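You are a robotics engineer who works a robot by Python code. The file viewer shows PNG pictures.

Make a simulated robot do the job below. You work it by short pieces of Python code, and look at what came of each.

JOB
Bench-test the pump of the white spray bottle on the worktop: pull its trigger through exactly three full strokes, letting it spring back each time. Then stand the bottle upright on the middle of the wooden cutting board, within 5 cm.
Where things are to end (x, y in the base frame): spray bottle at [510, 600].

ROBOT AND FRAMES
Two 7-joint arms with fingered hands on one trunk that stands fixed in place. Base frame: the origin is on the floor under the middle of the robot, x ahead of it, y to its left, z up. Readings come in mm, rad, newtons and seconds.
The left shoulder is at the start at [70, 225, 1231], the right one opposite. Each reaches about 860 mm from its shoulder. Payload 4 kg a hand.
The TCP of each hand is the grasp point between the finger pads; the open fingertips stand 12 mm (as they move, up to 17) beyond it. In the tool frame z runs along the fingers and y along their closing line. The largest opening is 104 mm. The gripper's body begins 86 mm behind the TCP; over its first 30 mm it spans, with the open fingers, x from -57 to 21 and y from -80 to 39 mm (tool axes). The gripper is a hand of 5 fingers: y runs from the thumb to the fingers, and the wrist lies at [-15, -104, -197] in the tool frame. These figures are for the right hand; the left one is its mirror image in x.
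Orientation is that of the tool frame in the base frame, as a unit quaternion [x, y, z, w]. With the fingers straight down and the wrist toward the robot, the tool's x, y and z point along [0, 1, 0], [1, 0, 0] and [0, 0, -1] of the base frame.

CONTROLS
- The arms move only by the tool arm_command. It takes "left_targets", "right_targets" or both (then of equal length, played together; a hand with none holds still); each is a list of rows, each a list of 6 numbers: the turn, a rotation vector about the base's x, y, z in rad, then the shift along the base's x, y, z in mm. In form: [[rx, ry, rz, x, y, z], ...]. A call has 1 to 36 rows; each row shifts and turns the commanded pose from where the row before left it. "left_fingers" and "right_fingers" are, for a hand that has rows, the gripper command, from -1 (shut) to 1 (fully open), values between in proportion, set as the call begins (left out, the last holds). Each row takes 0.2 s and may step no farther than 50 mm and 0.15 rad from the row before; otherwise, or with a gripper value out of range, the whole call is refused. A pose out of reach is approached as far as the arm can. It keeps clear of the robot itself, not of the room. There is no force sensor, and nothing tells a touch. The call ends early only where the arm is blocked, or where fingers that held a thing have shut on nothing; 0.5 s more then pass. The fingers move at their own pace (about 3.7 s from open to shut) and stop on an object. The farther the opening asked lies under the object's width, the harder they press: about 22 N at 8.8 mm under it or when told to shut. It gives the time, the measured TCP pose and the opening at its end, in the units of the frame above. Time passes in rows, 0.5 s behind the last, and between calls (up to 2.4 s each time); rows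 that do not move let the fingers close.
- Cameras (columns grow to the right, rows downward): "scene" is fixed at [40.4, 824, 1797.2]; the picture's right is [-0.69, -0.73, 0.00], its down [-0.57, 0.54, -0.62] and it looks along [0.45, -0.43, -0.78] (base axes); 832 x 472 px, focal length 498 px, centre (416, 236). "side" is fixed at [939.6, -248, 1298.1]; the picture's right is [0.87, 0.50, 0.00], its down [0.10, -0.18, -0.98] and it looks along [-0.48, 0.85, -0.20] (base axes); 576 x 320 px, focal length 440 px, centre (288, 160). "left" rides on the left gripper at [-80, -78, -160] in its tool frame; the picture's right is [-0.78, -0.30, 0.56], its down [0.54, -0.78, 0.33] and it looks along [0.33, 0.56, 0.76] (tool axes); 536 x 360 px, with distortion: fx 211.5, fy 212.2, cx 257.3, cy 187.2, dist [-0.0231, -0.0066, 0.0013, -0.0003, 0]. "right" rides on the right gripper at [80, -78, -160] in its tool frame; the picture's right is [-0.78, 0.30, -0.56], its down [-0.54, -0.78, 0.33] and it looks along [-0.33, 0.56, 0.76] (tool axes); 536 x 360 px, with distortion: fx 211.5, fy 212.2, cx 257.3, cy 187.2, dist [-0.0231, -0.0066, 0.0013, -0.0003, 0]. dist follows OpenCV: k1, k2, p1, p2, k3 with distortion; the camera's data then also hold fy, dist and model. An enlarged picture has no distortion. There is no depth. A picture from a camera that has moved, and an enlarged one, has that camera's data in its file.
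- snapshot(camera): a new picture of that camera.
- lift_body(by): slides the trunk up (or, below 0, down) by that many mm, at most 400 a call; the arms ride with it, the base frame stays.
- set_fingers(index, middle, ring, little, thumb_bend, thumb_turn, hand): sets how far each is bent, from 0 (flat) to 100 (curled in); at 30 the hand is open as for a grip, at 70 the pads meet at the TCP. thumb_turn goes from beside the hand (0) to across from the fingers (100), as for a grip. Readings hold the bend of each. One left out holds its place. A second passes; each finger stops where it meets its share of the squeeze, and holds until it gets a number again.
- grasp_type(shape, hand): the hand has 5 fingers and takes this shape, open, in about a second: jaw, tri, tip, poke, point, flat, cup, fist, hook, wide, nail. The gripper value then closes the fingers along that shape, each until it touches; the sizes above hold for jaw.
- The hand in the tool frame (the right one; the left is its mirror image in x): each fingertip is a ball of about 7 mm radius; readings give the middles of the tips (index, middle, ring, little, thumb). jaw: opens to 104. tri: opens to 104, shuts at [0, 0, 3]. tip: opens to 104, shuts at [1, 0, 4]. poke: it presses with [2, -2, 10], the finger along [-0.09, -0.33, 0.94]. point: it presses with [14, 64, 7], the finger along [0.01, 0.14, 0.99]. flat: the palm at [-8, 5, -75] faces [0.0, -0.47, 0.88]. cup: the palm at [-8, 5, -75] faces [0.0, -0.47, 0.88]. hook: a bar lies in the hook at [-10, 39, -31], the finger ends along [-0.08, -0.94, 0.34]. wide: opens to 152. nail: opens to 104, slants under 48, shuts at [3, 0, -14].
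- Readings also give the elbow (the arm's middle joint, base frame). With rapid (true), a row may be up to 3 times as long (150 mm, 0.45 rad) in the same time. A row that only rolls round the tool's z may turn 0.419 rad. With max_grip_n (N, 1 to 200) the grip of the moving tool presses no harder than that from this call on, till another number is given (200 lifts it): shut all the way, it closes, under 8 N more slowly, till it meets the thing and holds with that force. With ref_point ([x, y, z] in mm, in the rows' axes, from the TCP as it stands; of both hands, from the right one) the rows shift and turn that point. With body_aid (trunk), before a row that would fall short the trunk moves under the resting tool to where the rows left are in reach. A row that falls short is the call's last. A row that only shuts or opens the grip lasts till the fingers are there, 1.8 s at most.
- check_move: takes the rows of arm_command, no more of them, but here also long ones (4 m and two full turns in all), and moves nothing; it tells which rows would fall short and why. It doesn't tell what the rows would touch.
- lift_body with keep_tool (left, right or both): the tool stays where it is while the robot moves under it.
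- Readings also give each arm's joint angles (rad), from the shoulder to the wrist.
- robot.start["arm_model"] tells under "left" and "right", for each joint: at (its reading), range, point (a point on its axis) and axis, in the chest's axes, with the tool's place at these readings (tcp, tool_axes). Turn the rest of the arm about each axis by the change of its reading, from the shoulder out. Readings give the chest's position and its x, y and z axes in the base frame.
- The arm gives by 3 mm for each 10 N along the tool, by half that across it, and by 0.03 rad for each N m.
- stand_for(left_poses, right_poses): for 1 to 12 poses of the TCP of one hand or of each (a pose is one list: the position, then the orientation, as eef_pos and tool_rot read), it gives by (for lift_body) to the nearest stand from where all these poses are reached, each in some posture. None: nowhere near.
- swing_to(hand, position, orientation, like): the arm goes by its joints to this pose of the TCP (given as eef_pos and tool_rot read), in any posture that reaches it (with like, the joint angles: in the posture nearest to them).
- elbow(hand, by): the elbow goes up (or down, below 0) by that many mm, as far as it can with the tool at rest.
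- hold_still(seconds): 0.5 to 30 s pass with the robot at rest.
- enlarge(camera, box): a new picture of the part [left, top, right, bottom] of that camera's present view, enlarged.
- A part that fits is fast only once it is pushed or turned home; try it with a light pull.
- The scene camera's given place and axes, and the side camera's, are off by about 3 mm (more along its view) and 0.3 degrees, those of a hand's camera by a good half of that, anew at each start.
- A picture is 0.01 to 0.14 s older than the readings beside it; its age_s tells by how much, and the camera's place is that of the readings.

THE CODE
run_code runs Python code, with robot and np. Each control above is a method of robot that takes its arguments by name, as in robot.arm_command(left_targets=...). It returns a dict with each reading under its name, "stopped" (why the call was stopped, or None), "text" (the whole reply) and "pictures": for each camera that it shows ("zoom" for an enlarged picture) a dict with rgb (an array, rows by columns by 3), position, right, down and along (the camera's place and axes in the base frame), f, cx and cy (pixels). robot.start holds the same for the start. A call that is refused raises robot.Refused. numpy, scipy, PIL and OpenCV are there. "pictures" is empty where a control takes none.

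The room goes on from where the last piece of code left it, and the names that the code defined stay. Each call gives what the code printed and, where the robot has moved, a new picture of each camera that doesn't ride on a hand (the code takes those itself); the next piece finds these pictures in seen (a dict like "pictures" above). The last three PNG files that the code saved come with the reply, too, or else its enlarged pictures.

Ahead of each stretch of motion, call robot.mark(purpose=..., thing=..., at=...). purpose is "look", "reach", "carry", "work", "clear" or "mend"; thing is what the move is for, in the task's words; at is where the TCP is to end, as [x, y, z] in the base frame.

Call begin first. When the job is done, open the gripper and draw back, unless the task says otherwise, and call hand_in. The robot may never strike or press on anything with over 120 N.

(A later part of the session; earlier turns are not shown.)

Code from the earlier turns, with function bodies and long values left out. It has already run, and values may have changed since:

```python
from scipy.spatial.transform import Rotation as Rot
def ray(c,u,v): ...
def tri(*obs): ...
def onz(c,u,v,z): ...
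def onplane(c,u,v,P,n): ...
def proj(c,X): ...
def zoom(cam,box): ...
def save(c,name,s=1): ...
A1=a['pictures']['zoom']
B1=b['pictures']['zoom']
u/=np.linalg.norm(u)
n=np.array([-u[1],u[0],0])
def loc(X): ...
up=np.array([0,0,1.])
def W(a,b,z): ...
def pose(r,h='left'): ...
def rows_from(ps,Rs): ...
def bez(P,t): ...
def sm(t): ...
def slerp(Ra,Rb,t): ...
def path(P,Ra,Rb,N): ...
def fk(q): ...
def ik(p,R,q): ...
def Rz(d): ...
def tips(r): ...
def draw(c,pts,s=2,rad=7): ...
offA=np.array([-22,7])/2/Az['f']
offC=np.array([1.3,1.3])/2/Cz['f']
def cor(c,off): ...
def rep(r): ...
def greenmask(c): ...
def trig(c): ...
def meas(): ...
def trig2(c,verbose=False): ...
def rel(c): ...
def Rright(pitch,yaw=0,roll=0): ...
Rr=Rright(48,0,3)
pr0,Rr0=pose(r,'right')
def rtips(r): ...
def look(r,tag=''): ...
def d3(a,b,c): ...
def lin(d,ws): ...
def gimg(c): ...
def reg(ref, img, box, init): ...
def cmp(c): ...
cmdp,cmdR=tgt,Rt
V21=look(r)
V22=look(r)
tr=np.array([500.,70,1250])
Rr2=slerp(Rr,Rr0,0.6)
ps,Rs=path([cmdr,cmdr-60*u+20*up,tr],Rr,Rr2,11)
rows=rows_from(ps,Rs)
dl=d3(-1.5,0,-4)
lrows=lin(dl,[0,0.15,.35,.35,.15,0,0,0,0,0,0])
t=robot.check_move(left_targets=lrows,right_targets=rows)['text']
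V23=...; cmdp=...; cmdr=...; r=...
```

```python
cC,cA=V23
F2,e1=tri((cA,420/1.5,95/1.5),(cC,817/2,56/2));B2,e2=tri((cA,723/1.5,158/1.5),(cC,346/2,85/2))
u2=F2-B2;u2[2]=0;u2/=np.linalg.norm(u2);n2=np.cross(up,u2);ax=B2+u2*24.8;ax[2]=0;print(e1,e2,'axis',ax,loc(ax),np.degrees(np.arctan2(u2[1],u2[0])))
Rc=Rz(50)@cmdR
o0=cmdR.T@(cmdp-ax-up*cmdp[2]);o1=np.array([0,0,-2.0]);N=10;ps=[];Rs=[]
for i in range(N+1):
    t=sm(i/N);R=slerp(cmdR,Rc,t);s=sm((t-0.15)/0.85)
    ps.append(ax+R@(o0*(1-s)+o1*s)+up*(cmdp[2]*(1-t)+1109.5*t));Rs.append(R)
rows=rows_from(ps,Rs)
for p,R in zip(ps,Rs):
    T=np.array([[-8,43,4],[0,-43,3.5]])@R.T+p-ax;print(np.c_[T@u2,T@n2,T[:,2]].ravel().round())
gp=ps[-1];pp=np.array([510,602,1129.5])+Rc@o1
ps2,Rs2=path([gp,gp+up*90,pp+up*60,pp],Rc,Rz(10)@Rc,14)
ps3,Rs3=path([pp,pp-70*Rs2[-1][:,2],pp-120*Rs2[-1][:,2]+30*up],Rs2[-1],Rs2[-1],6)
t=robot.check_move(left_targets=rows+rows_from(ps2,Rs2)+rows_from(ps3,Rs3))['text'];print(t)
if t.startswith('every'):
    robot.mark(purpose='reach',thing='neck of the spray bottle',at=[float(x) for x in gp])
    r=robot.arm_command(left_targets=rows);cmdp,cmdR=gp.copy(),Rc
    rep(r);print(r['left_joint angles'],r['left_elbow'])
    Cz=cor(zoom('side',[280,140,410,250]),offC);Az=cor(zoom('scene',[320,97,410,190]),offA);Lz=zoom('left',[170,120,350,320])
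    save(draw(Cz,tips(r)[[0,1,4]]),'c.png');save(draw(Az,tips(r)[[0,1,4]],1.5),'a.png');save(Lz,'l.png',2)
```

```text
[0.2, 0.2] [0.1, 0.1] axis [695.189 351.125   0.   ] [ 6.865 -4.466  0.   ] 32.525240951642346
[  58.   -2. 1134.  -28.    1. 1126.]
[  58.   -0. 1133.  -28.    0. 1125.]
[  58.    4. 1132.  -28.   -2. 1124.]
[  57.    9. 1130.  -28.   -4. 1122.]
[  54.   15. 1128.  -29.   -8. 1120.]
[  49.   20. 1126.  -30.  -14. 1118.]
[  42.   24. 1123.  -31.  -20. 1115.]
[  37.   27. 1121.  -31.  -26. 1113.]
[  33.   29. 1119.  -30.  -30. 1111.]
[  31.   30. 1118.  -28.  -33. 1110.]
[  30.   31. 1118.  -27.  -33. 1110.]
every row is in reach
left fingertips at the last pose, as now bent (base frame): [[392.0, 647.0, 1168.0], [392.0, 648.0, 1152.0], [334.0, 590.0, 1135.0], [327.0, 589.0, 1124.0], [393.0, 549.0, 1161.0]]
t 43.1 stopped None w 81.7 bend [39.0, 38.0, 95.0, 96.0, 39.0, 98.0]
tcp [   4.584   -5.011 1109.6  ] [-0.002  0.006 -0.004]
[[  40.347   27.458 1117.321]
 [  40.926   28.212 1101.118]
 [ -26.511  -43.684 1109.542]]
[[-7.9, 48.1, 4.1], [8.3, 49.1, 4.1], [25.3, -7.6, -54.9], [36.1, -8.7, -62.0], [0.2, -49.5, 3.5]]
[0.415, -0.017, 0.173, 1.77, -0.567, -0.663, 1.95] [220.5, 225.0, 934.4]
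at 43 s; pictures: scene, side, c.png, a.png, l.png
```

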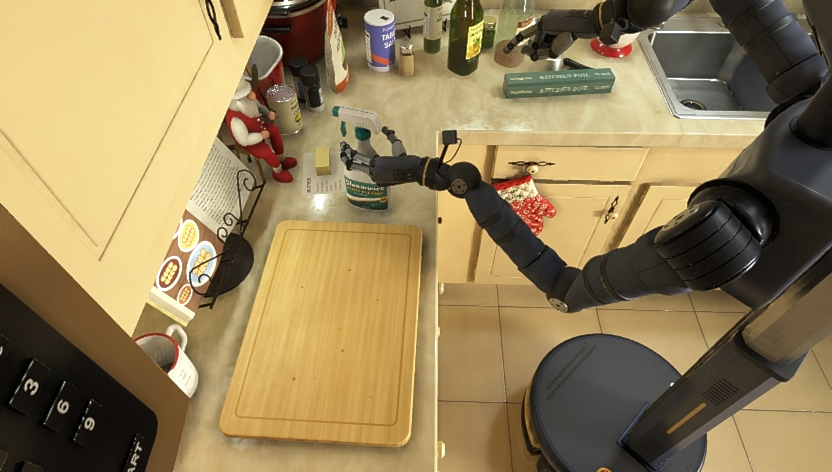

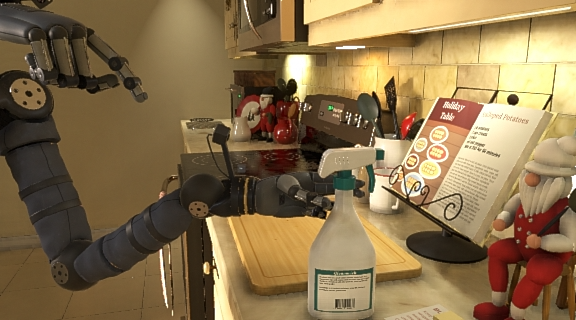

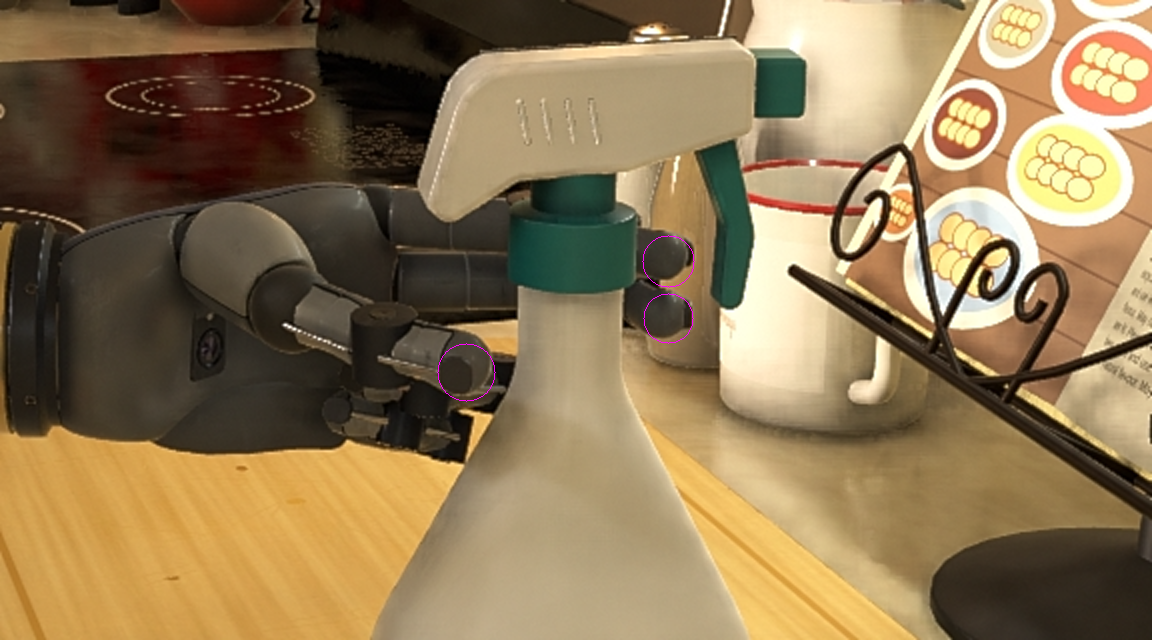

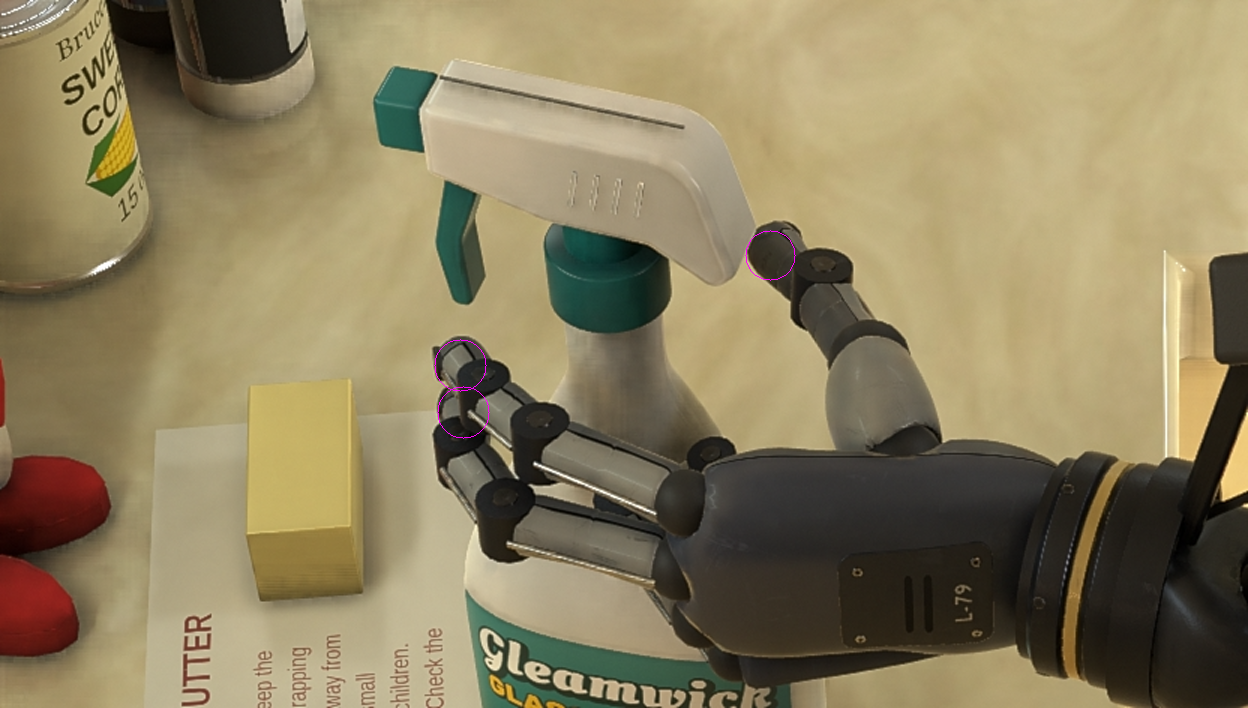

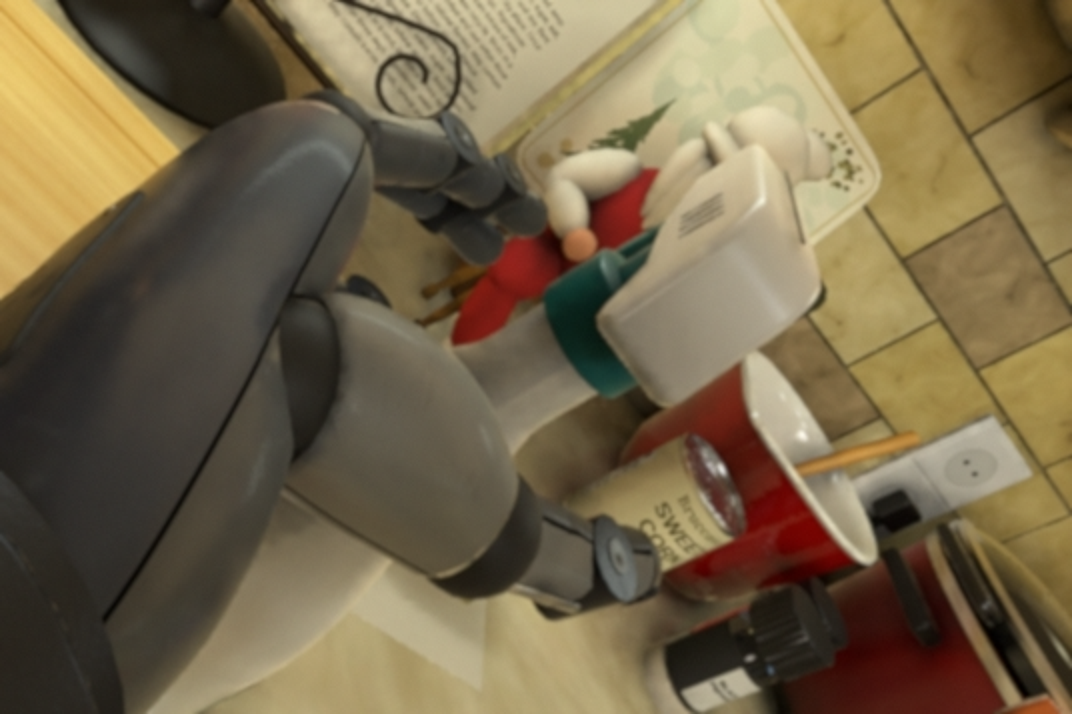

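```python
r=robot.arm_command(left_targets=[[0]*6]*3,left_fingers=-1)
def look2(r,bs=[280,140,410,250],ba=[320,97,410,190]):
    Cz=cor(zoom('side',bs),offC);Az=cor(zoom('scene',ba),offA);Lz=zoom('left',[170,120,350,320])
    save(draw(Cz,tips(r)[[0,1,4]]),'c.png');save(draw(Az,tips(r)[[0,1,4]],1.5),'a.png');save(Lz,'l.png',2)
    return Cz,Az,Lz
rep(r);V24=look2(r)
```

```text
t 47.4 stopped None w 26.4 bend [59.0, 59.0, 100.0, 100.0, 63.0, 100.0]
tcp [   4.418   -4.899 1109.4  ] [-0.002  0.006 -0.007]
[[  21.238    9.259 1117.315]
 [  23.342    8.862 1100.601]
 [  -5.17   -17.829 1110.842]]
[[-8.0, 21.8, 2.6], [8.7, 23.0, 4.5], [24.1, -5.2, -65.3], [37.7, -5.9, -69.9], [-1.4, -16.0, 1.8]]
at 47 s; pictures: scene, side, c.png, a.png, l.png
```

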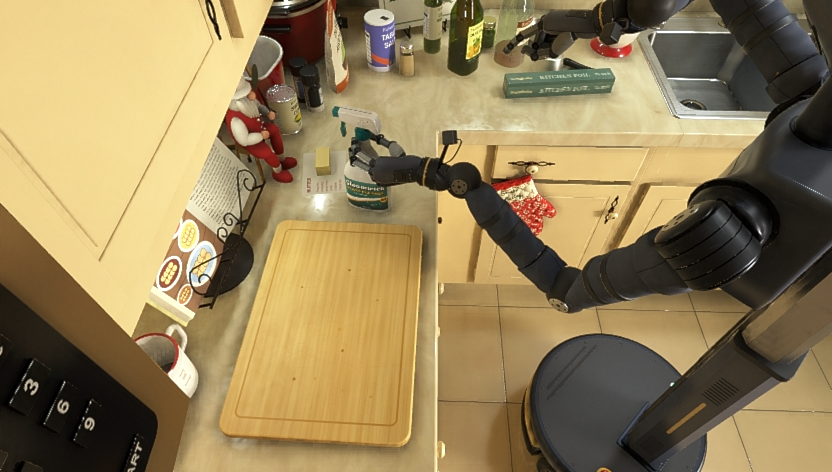

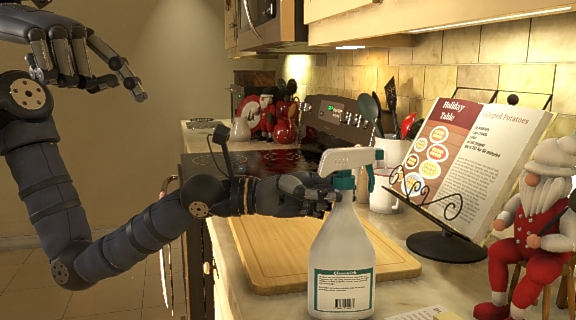

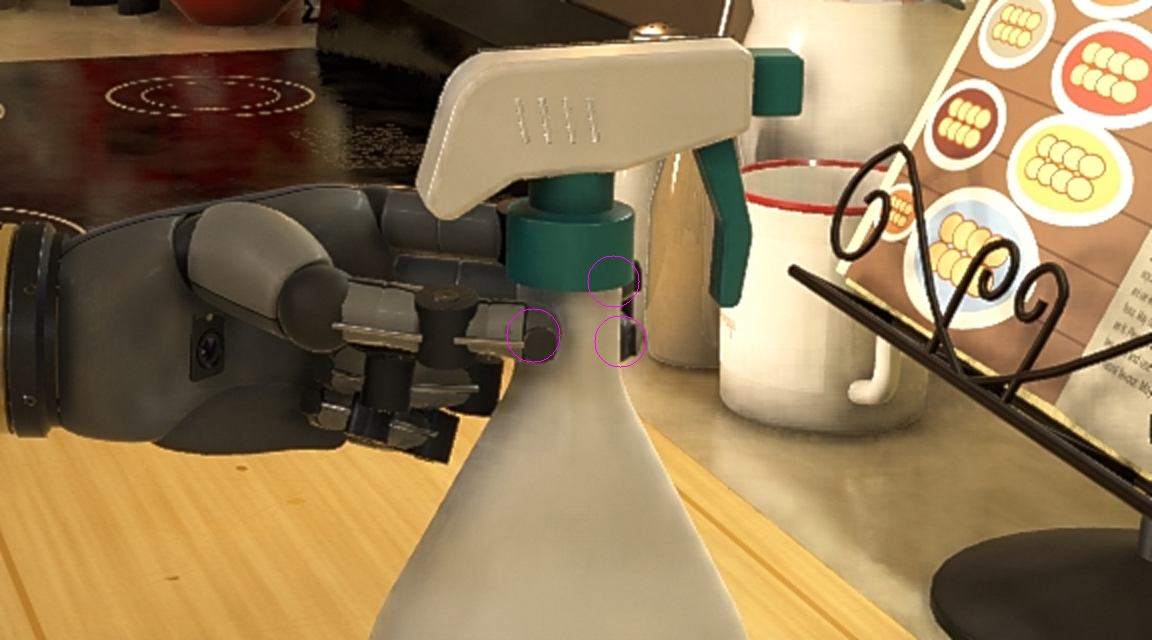

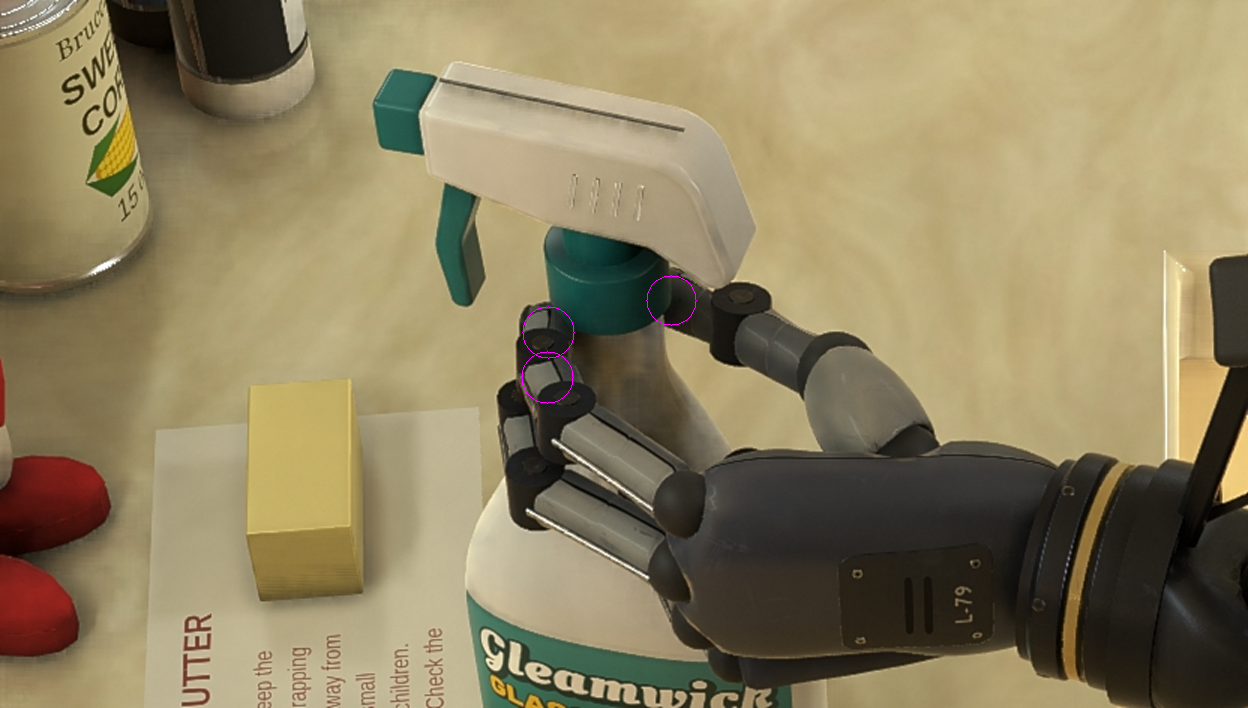

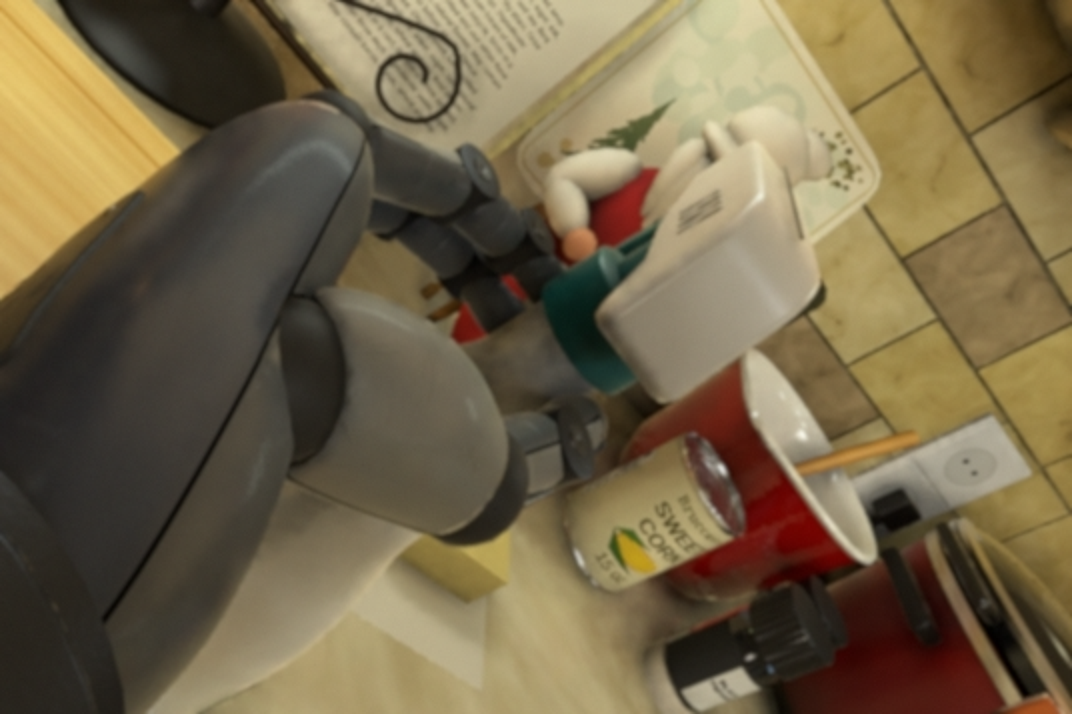

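```python
robot.mark(purpose='carry',thing='spray bottle',at=[float(x) for x in pp])
dl=np.array([-3,4,48.])
r=robot.arm_command(left_targets=lin(dl,[.08,.2,.3,.28,.14]));cmdp=cmdp+dl
rep(r);V25=look2(r,[270,100,420,320],[300,70,450,230])
```

```text
t 49.3 stopped None w 25.6 bend [60.0, 58.0, 100.0, 100.0, 63.0, 100.0]
tcp [   5.551    1.087 1157.8  ] [-0.004  0.006 -0.003]
[[  21.913   14.602 1164.387]
 [  23.6     15.383 1147.075]
 [  -3.442  -12.001 1154.761]]
[[-6.7, 21.0, 2.8], [10.6, 22.8, 3.6], [25.1, -3.7, -66.2], [37.7, -5.9, -69.9], [3.1, -15.7, 2.3]]
at 49 s; pictures: scene, side, c.png, a.png, l.png
```

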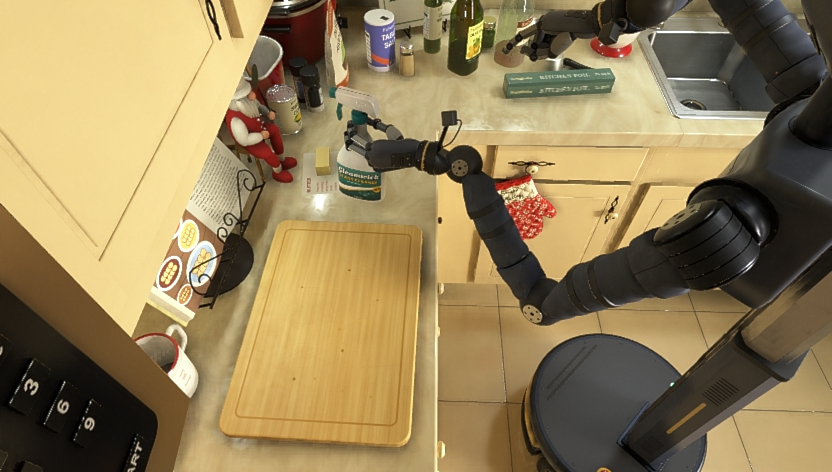

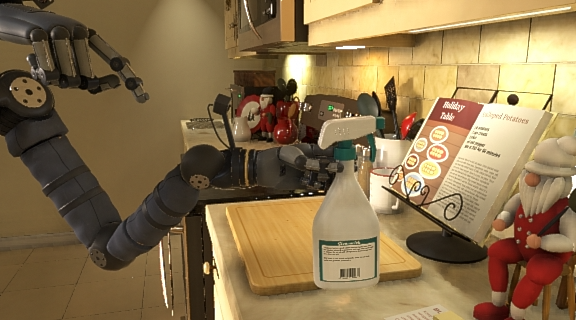

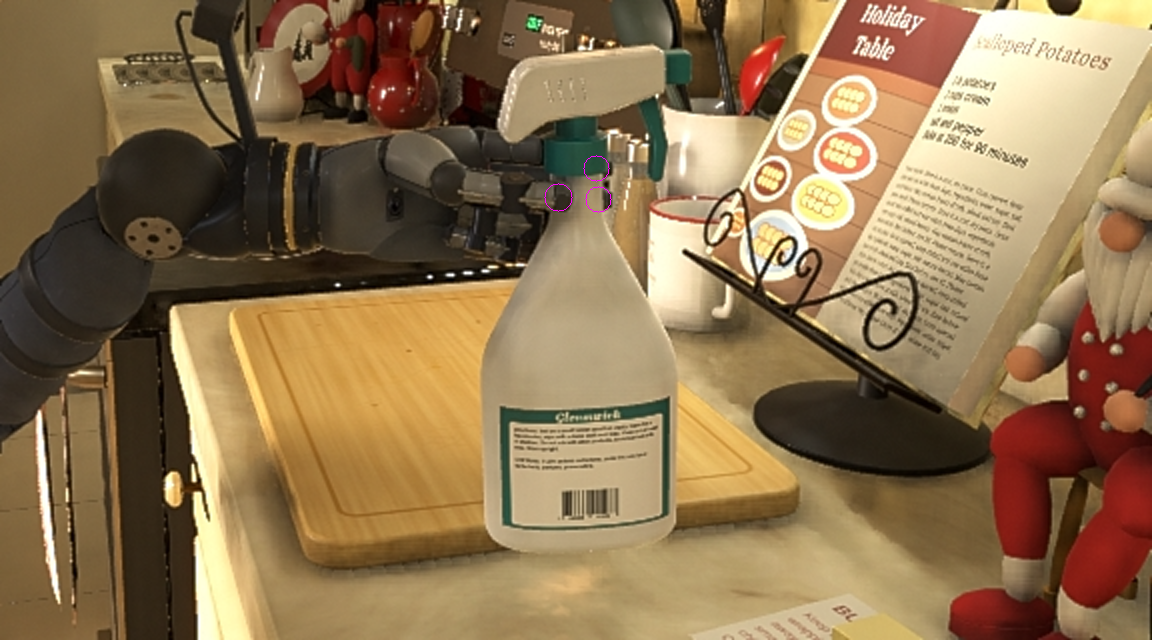

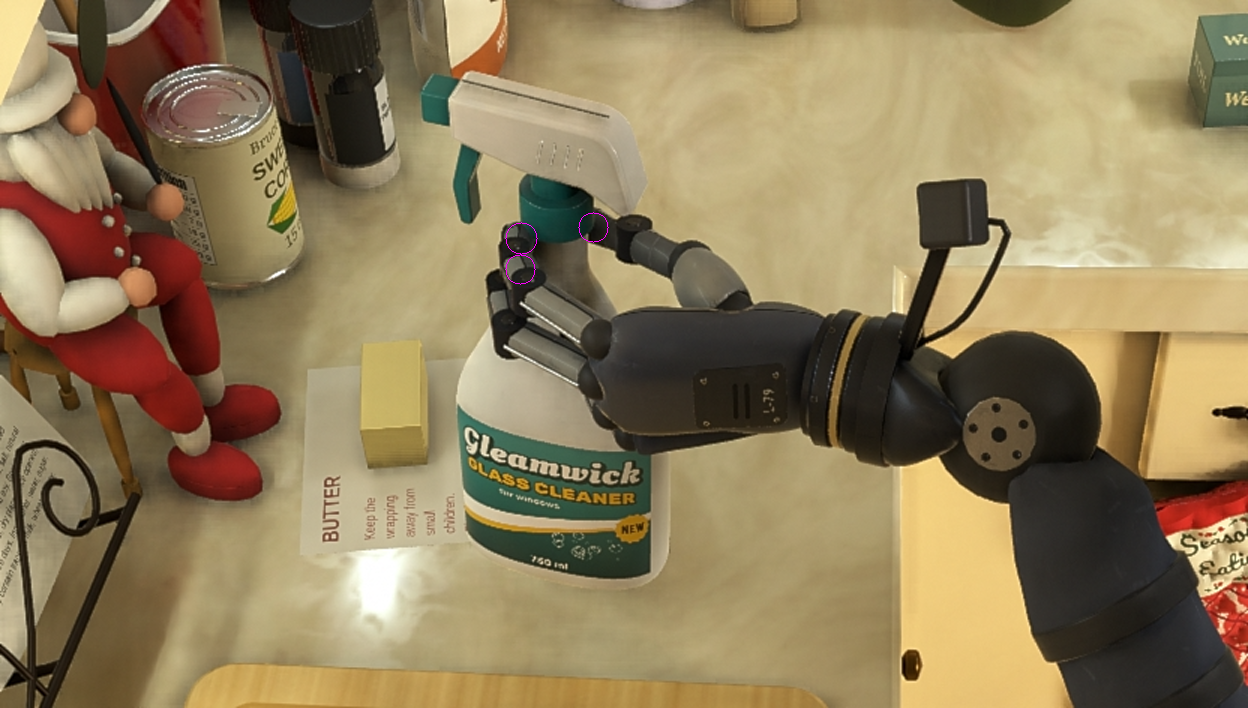

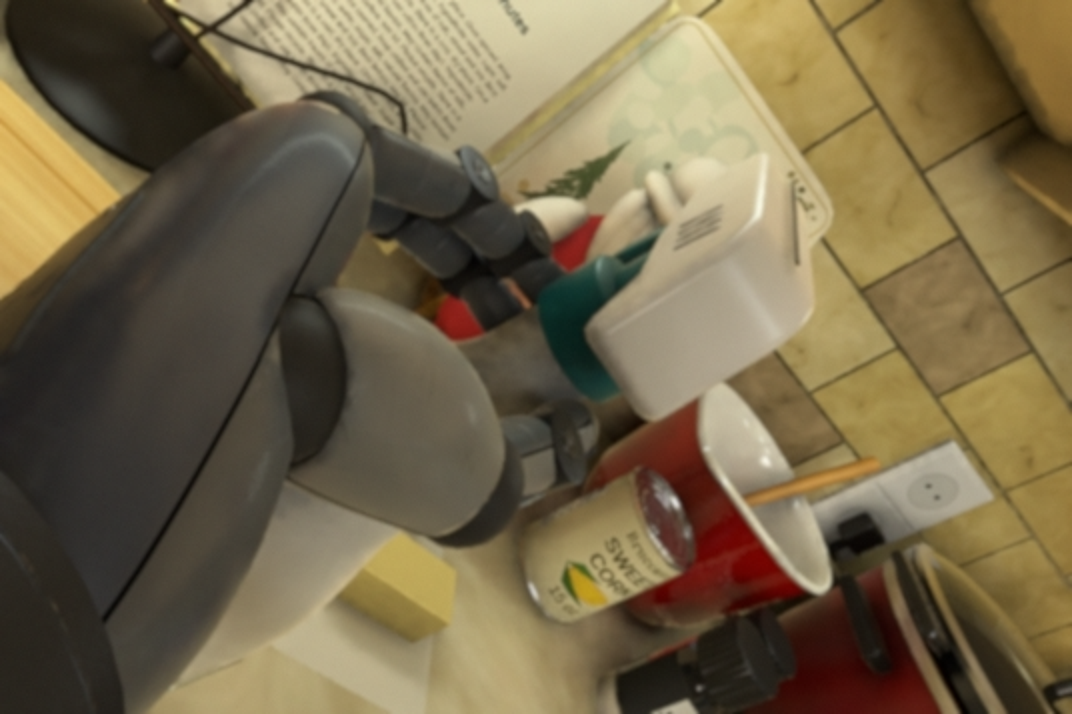

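```python
from scipy.optimize import least_squares
# bottle-fixed points from the start pictures
ax0=W(-2,-0.7,0)
def bl(X): X=X-ax0;return np.array([X@u,X@n,X[2]-1109.5])
a1,b1=cor(A1,offA),cor(B1,offC)
M=dict(F=bl(W(39.1,-1.0,1185.3)),B=bl(W(-26.7,-1.0,1181.9)),
 ml=bl(onplane(a1,447,402,ax0+26*n,n)),bar=bl(onplane(b1,277,290.5,ax0-26*n,n)))
print(M)
def fit(obs,x0):
    def f(x):
        R=Rot.from_rotvec([x[3],x[4],0]).as_matrix()@Rz(np.degrees(x[5]))
        return np.concatenate([(proj(c,R@M[k]+x[:3])-np.array(p))/c['f']*800 for k,c,p in obs])
    s=least_squares(f,x0);print('res',s.fun.round(1));return s.x
cC,cA,_=V25
x=fit([('F',cA,(461/1.5,82/1.5)),('B',cA,(610/1.5,118/1.5)),('ml',cA,(549/1.5,564/1.5)),('F',cC,(655/2,44.5/2)),('B',cC,(526/2,57/2)),('bar',cC,(590/2,501/2))],np.r_[cmdp,0,0,0.57])
print(x[:3],np.degrees(x[3:]),x[:3]-pose(r)[0])
```

```text
{'F': array([41.1, -0.3, 75.8]), 'B': array([-24.7,  -0.3,  72.4]), 'ml': array([   2.233,   26.   , -182.191]), 'bar': array([  -0.05 ,  -26.   , -163.428])}
res [ 0.2  0.1 -0.3 -0.3 -0.3  0.3 -0.1 -0.7  0.1  0.1 -0.2  0.6]
[ 693.057  358.283 1153.841] [ 3.423 -1.036 33.307] [ 2.057  3.283 -3.959]
at 49 s; pictures: none, as the robot has not moved
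```

```python
Rp=Rz(10)@Rot.from_rotvec(np.radians([-3.4,0.8,0])).as_matrix()@cmdR
tgt=np.array([510-1.5,601-3.5,1140.])
ps,Rs=path([cmdp,cmdp+np.array([-40,55,22]),tgt+np.array([20,-27,32]),tgt],cmdR,Rp,16)
rows=rows_from(ps,Rs);print(np.linalg.norm(np.array(rows)[:,3:],axis=1).round())
t=robot.check_move(left_targets=rows)['text'];print(t)
if t.startswith('every'):
    r=robot.arm_command(left_targets=rows);cmdp,cmdR=tgt,Rp
    rep(r);print(pose(r)[0],r['left_elbow']);V26=look2(r,[230,110,380,270],[220,170,380,350])
```

```text
[ 2.  7. 13. 19. 25. 30. 34. 35. 35. 31. 26. 20. 14.  9.  5.  2.]
every row is in reach
left fingertips at the last pose, as now bent (base frame): [[512.0, 618.0, 1146.0], [513.0, 619.0, 1129.0], [443.0, 590.0, 1116.0], [439.0, 587.0, 1105.0], [511.0, 581.0, 1140.0]]
t 53.6 stopped None w 25.7 bend [59.0, 58.0, 100.0, 100.0, 63.0, 100.0]
tcp [ -11.027  303.274 1141.1  ] [ 0.     0.001 -0.002]
[[   2.976  319.806 1148.292]
 [   4.562  319.89  1130.594]
 [ -18.432  289.534 1140.536]]
[[-8.5, 21.0, 2.8], [9.1, 23.0, 4.2], [25.1, -3.7, -66.2], [37.7, -5.9, -69.9], [1.5, -15.5, 1.2]]
[ 508.6  596.5 1141.1] [75.8, 401.9, 951.0]
at 54 s; pictures: scene, side, c.png, a.png, l.png
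```

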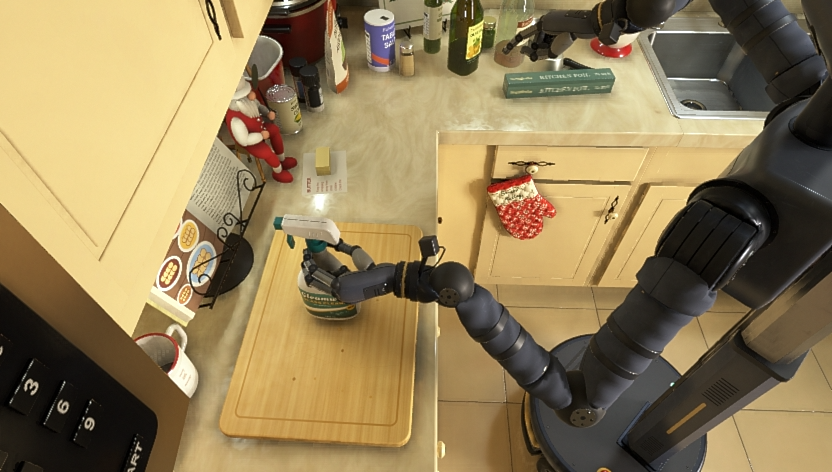

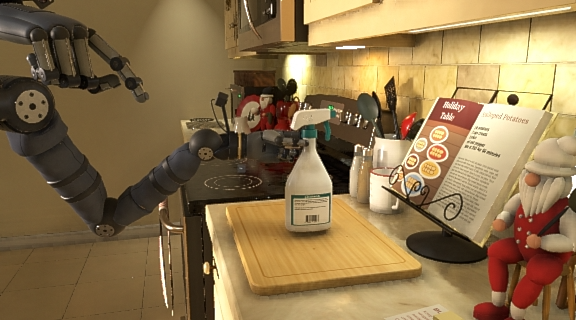

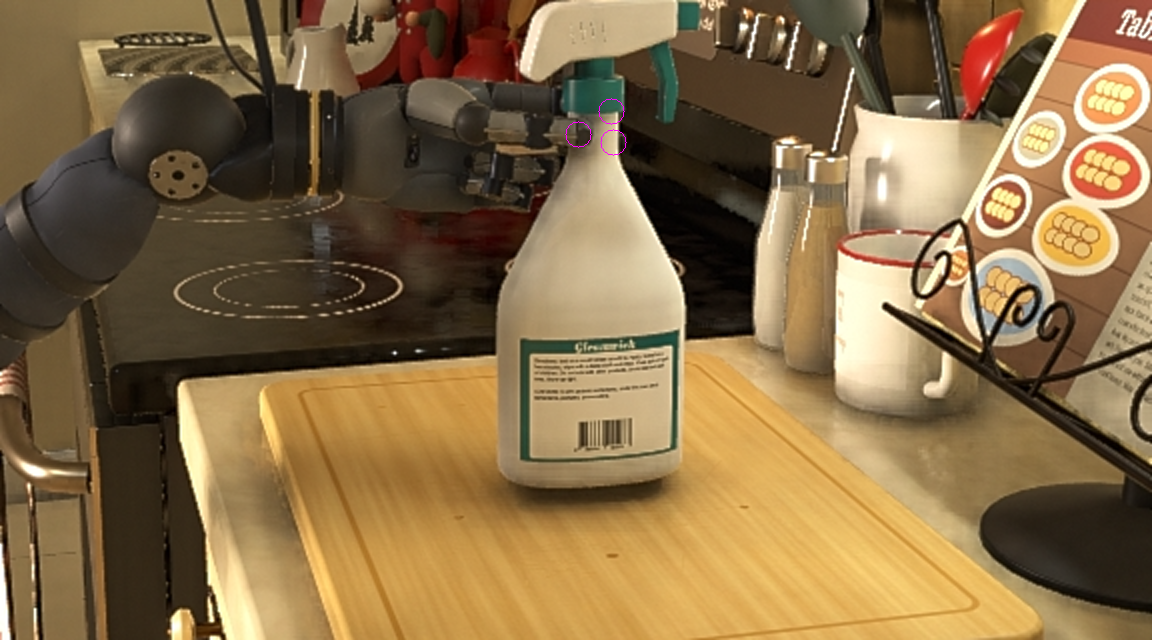

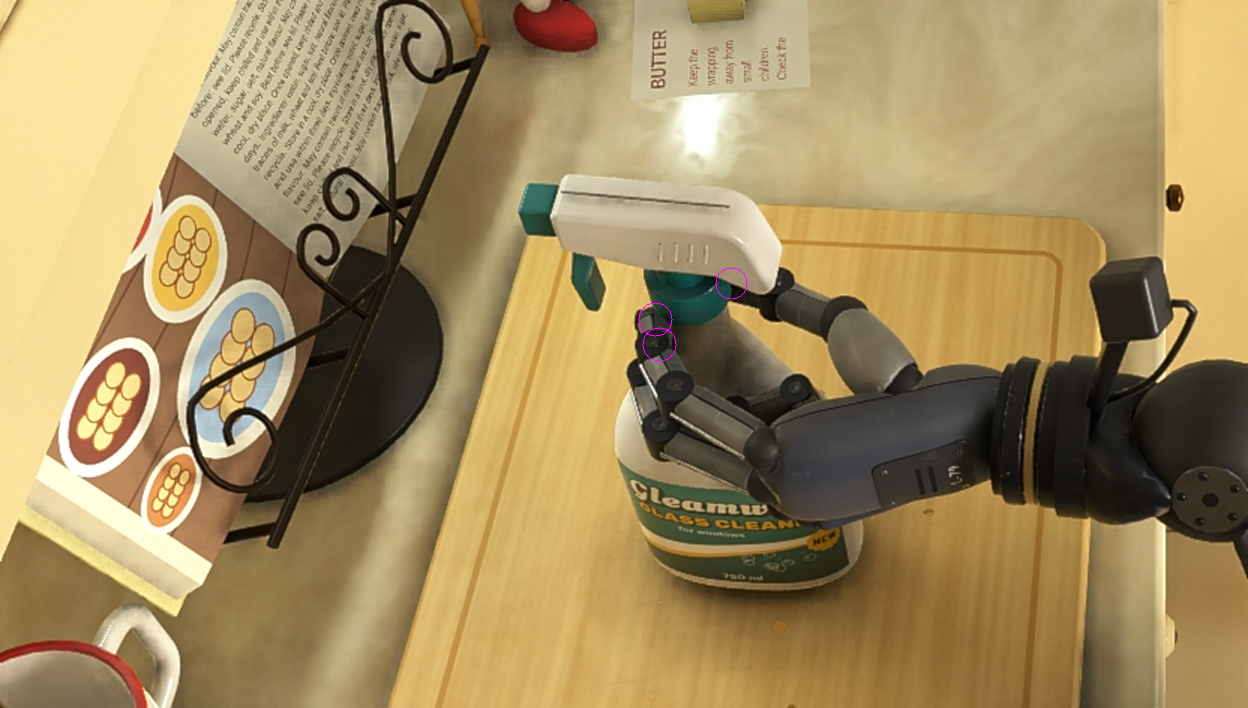

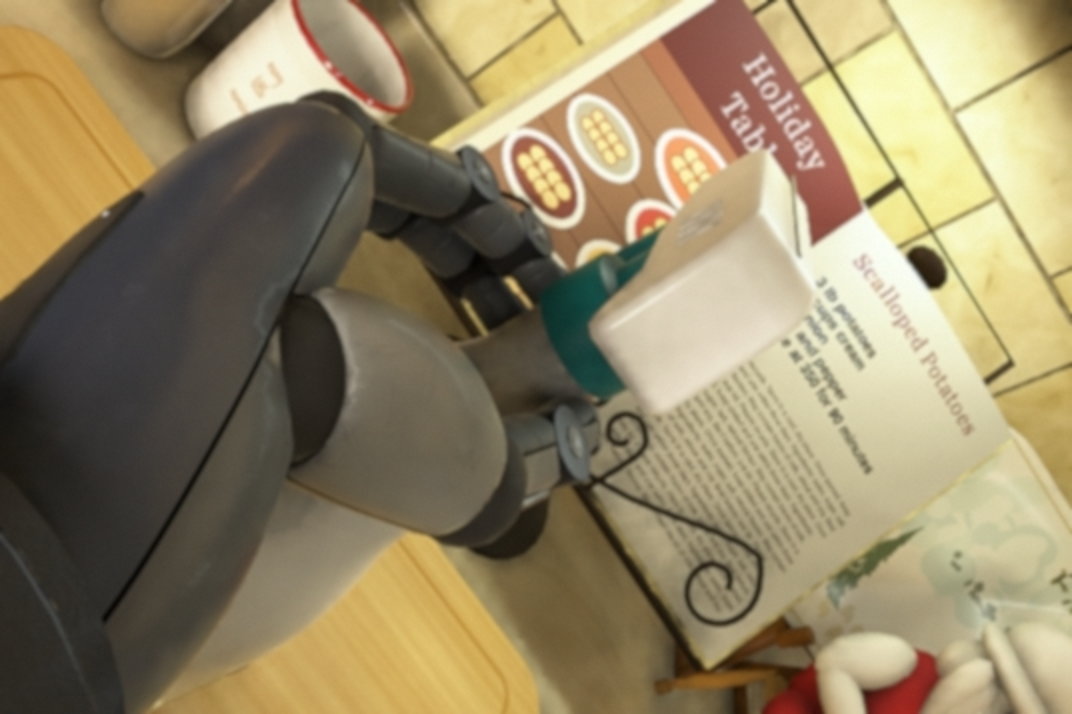

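```python
cC,cA,_=V26
M['ct']=np.array([0,0,30.2]);M['T']=np.array([41.5,0,5.0])
x=fit([('F',cA,(562/1.5,191/1.5)),('B',cA,(730/1.5,207/1.5)),('ml',cA,(743/1.5,577/1.5)),('ct',cC,(594/2,77/2)),('T',cC,(666/2,121/2)),('bar',cC,(605/2,433/2))],np.r_[cmdp,0,0,0.75])
Rb=Rot.from_rotvec([x[3],x[4],0]).as_matrix();foot=x[:3]-195.5*Rb[:,2]
print(x[:3],np.degrees(x[3:]),'foot',foot)
if np.abs(np.degrees(x[3:5])).max()<3 and 2<foot[2]-934<14:
    dl=np.array([0,0,-(foot[2]-934)-3.5])
    r=robot.arm_command(left_targets=lin(dl,[.3,.3,.25,.15]));cmdp=cmdp+dl
    rep(r);print(pose(r)[0],cmdp);V27=look2(r,[240,100,380,245],[240,195,380,335])
```

```text
res [-0.1  0.6 -0.1 -0.6 -0.8 -0.4 -0.1  0.3 -0.2  0.  -0.7  0. ]
[ 509.248  600.247 1138.506] [-0.731 -0.381 43.161] foot [510.546 597.752 943.026]
t 54.6 stopped None w 25.6 bend [59.0, 58.0, 100.0, 100.0, 63.0, 100.0]
tcp [ -11.829  303.693 1131.5  ] [ 0.003 -0.001 -0.002]
[[   2.144  320.22  1138.76 ]
 [   3.799  320.319 1121.069]
 [ -18.941  289.473 1131.81 ]]
[[-8.5, 21.0, 2.8], [9.1, 23.0, 4.2], [25.1, -3.7, -66.2], [37.7, -5.9, -69.9], [0.6, -15.8, 1.7]]
[ 507.7  596.4 1131.5] [ 508.5    597.5   1127.474]
at 55 s; pictures: scene, side, c.png, a.png, l.png
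```

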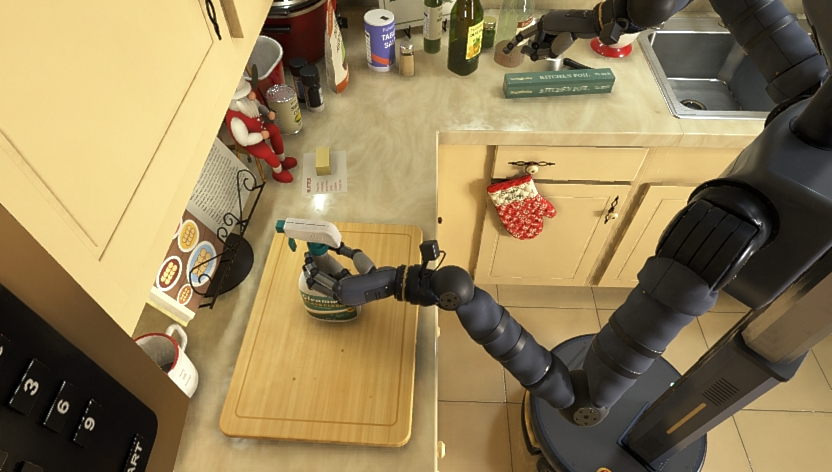

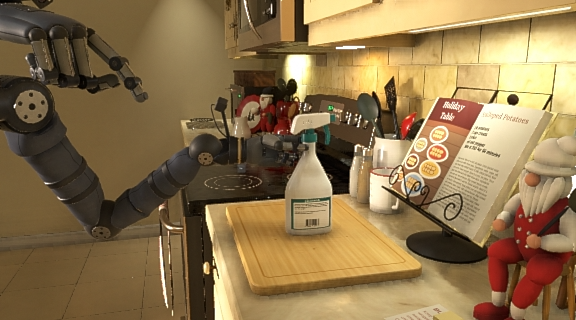

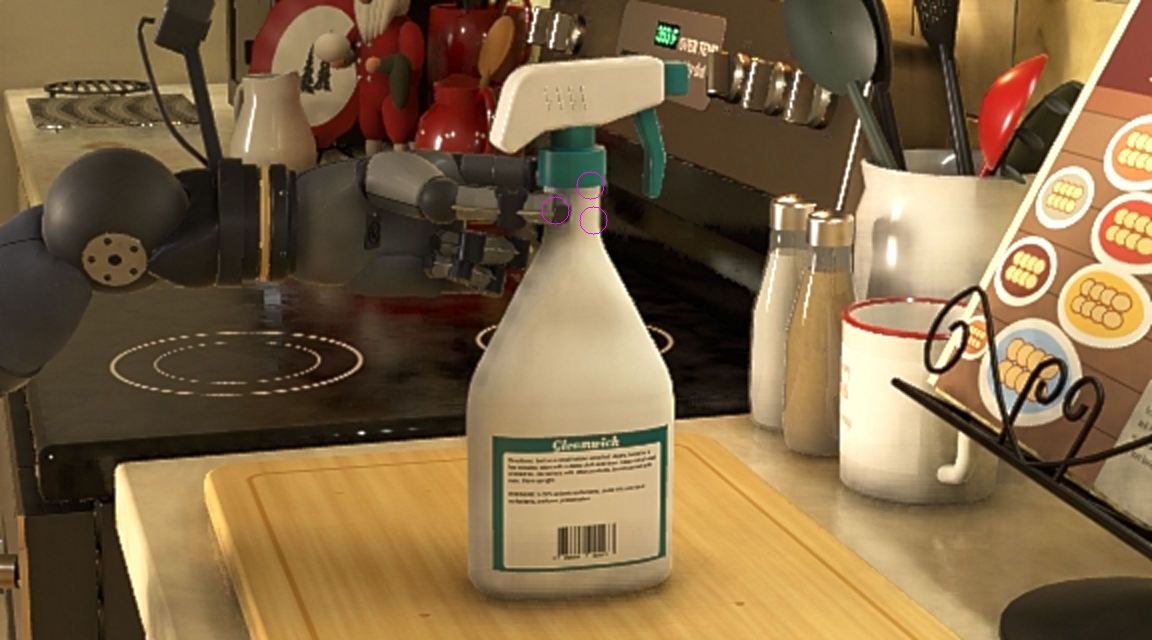

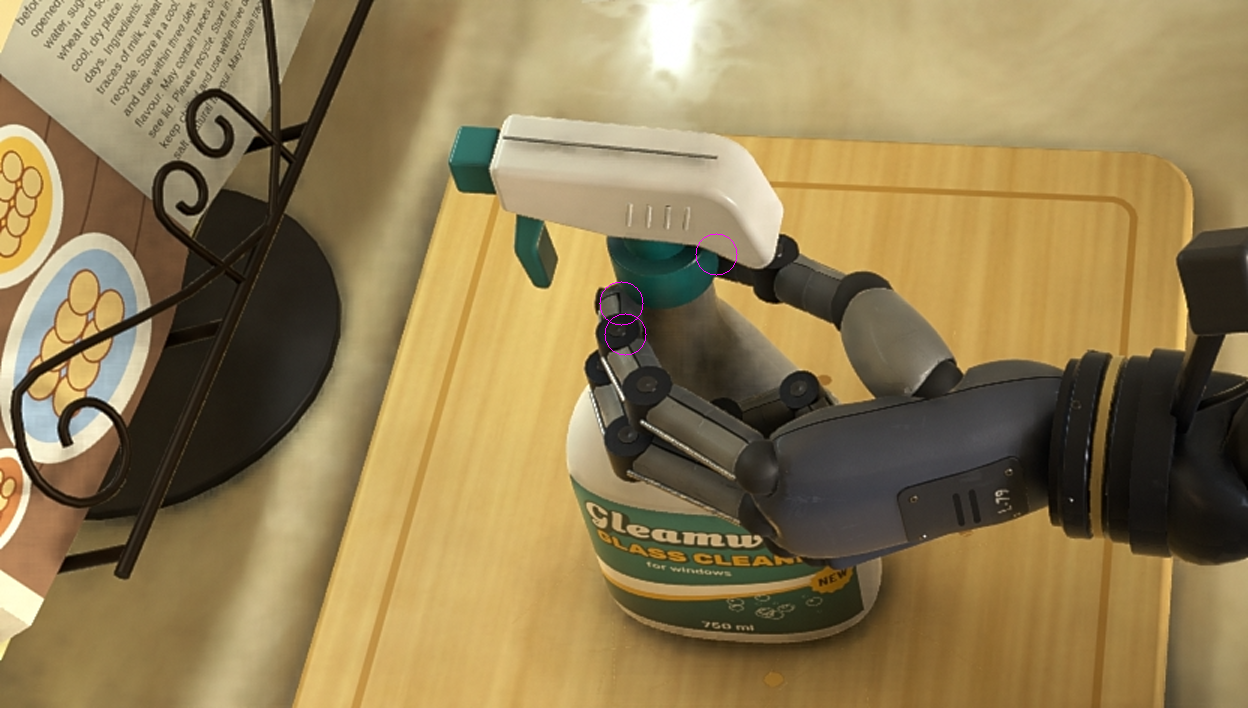

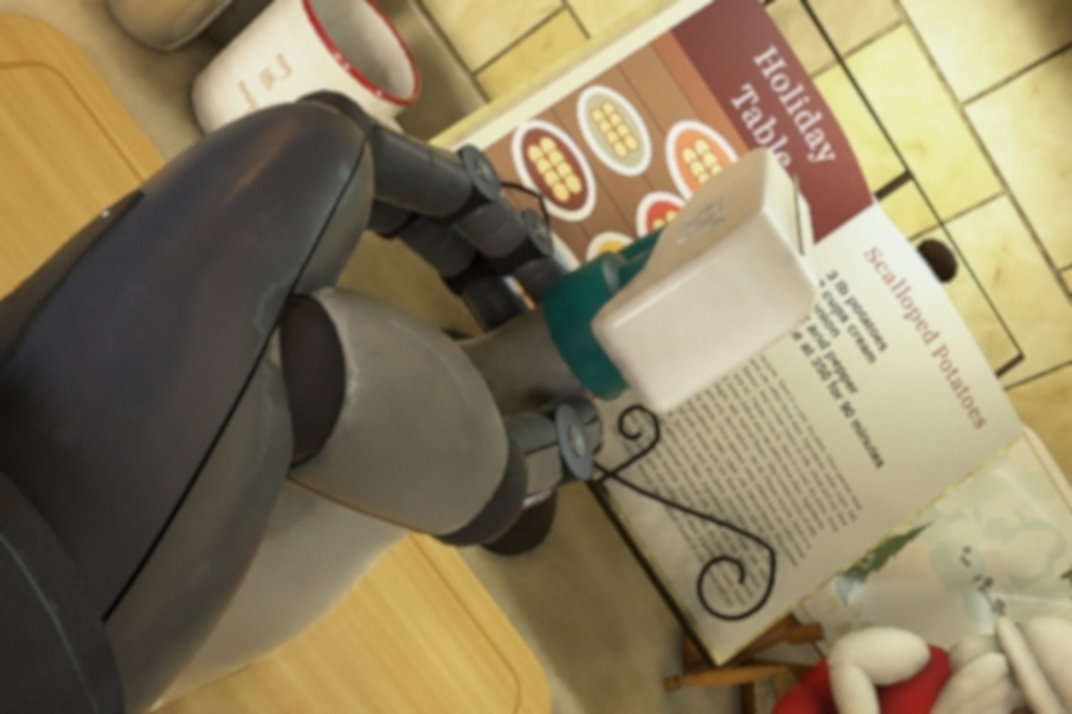

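```python
zb=cmdR[:,2].copy();zb[2]=0;zb/=np.linalg.norm(zb)
tgt=cmdp-145*zb+np.array([0,-25,25])
ps,Rs=path([cmdp,cmdp-70*zb,cmdp-120*zb,tgt],cmdR,cmdR,8)
rows=[[0]*6]+rows_from(ps,Rs)
t=robot.check_move(left_targets=rows)['text'];print(t)
if t.startswith('every'):
    robot.mark(purpose='clear',thing='spray bottle',at=[float(x) for x in tgt])
    r=robot.arm_command(left_targets=rows[:1],left_fingers=1);print(r['left_grip_width'])
    if r['left_grip_width']>55:
        r=robot.arm_command(left_targets=rows[1:]);cmdp=tgt
    rep(r);print(pose(r)[0]);V28=look2(r,[240,100,380,245],[240,195,380,335])
```

```text
every row is in reach
left fingertips at the last pose, as now bent (base frame): [[367.0, 590.0, 1160.0], [368.0, 591.0, 1143.0], [298.0, 561.0, 1129.0], [294.0, 559.0, 1117.0], [367.0, 552.0, 1154.0]]
95.0
t 59.5 stopped None w 95.0 bend [31.0, 30.0, 95.0, 96.0, 35.0, 97.0]
tcp [-147.25   360.907 1152.8  ] [-0.001  0.    -0.   ]
[[-114.516  408.445 1158.816]
 [-112.335  407.75  1140.934]
 [-178.37   310.614 1155.677]]
[[-9.6, 57.2, 1.9], [8.2, 58.9, 4.2], [25.1, -6.9, -55.6], [35.5, -7.9, -62.3], [0.8, -59.2, 0.9]]
[ 363.4  568.3 1152.8]
at 60 s; pictures: scene, side, c.png, a.png, l.png
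```

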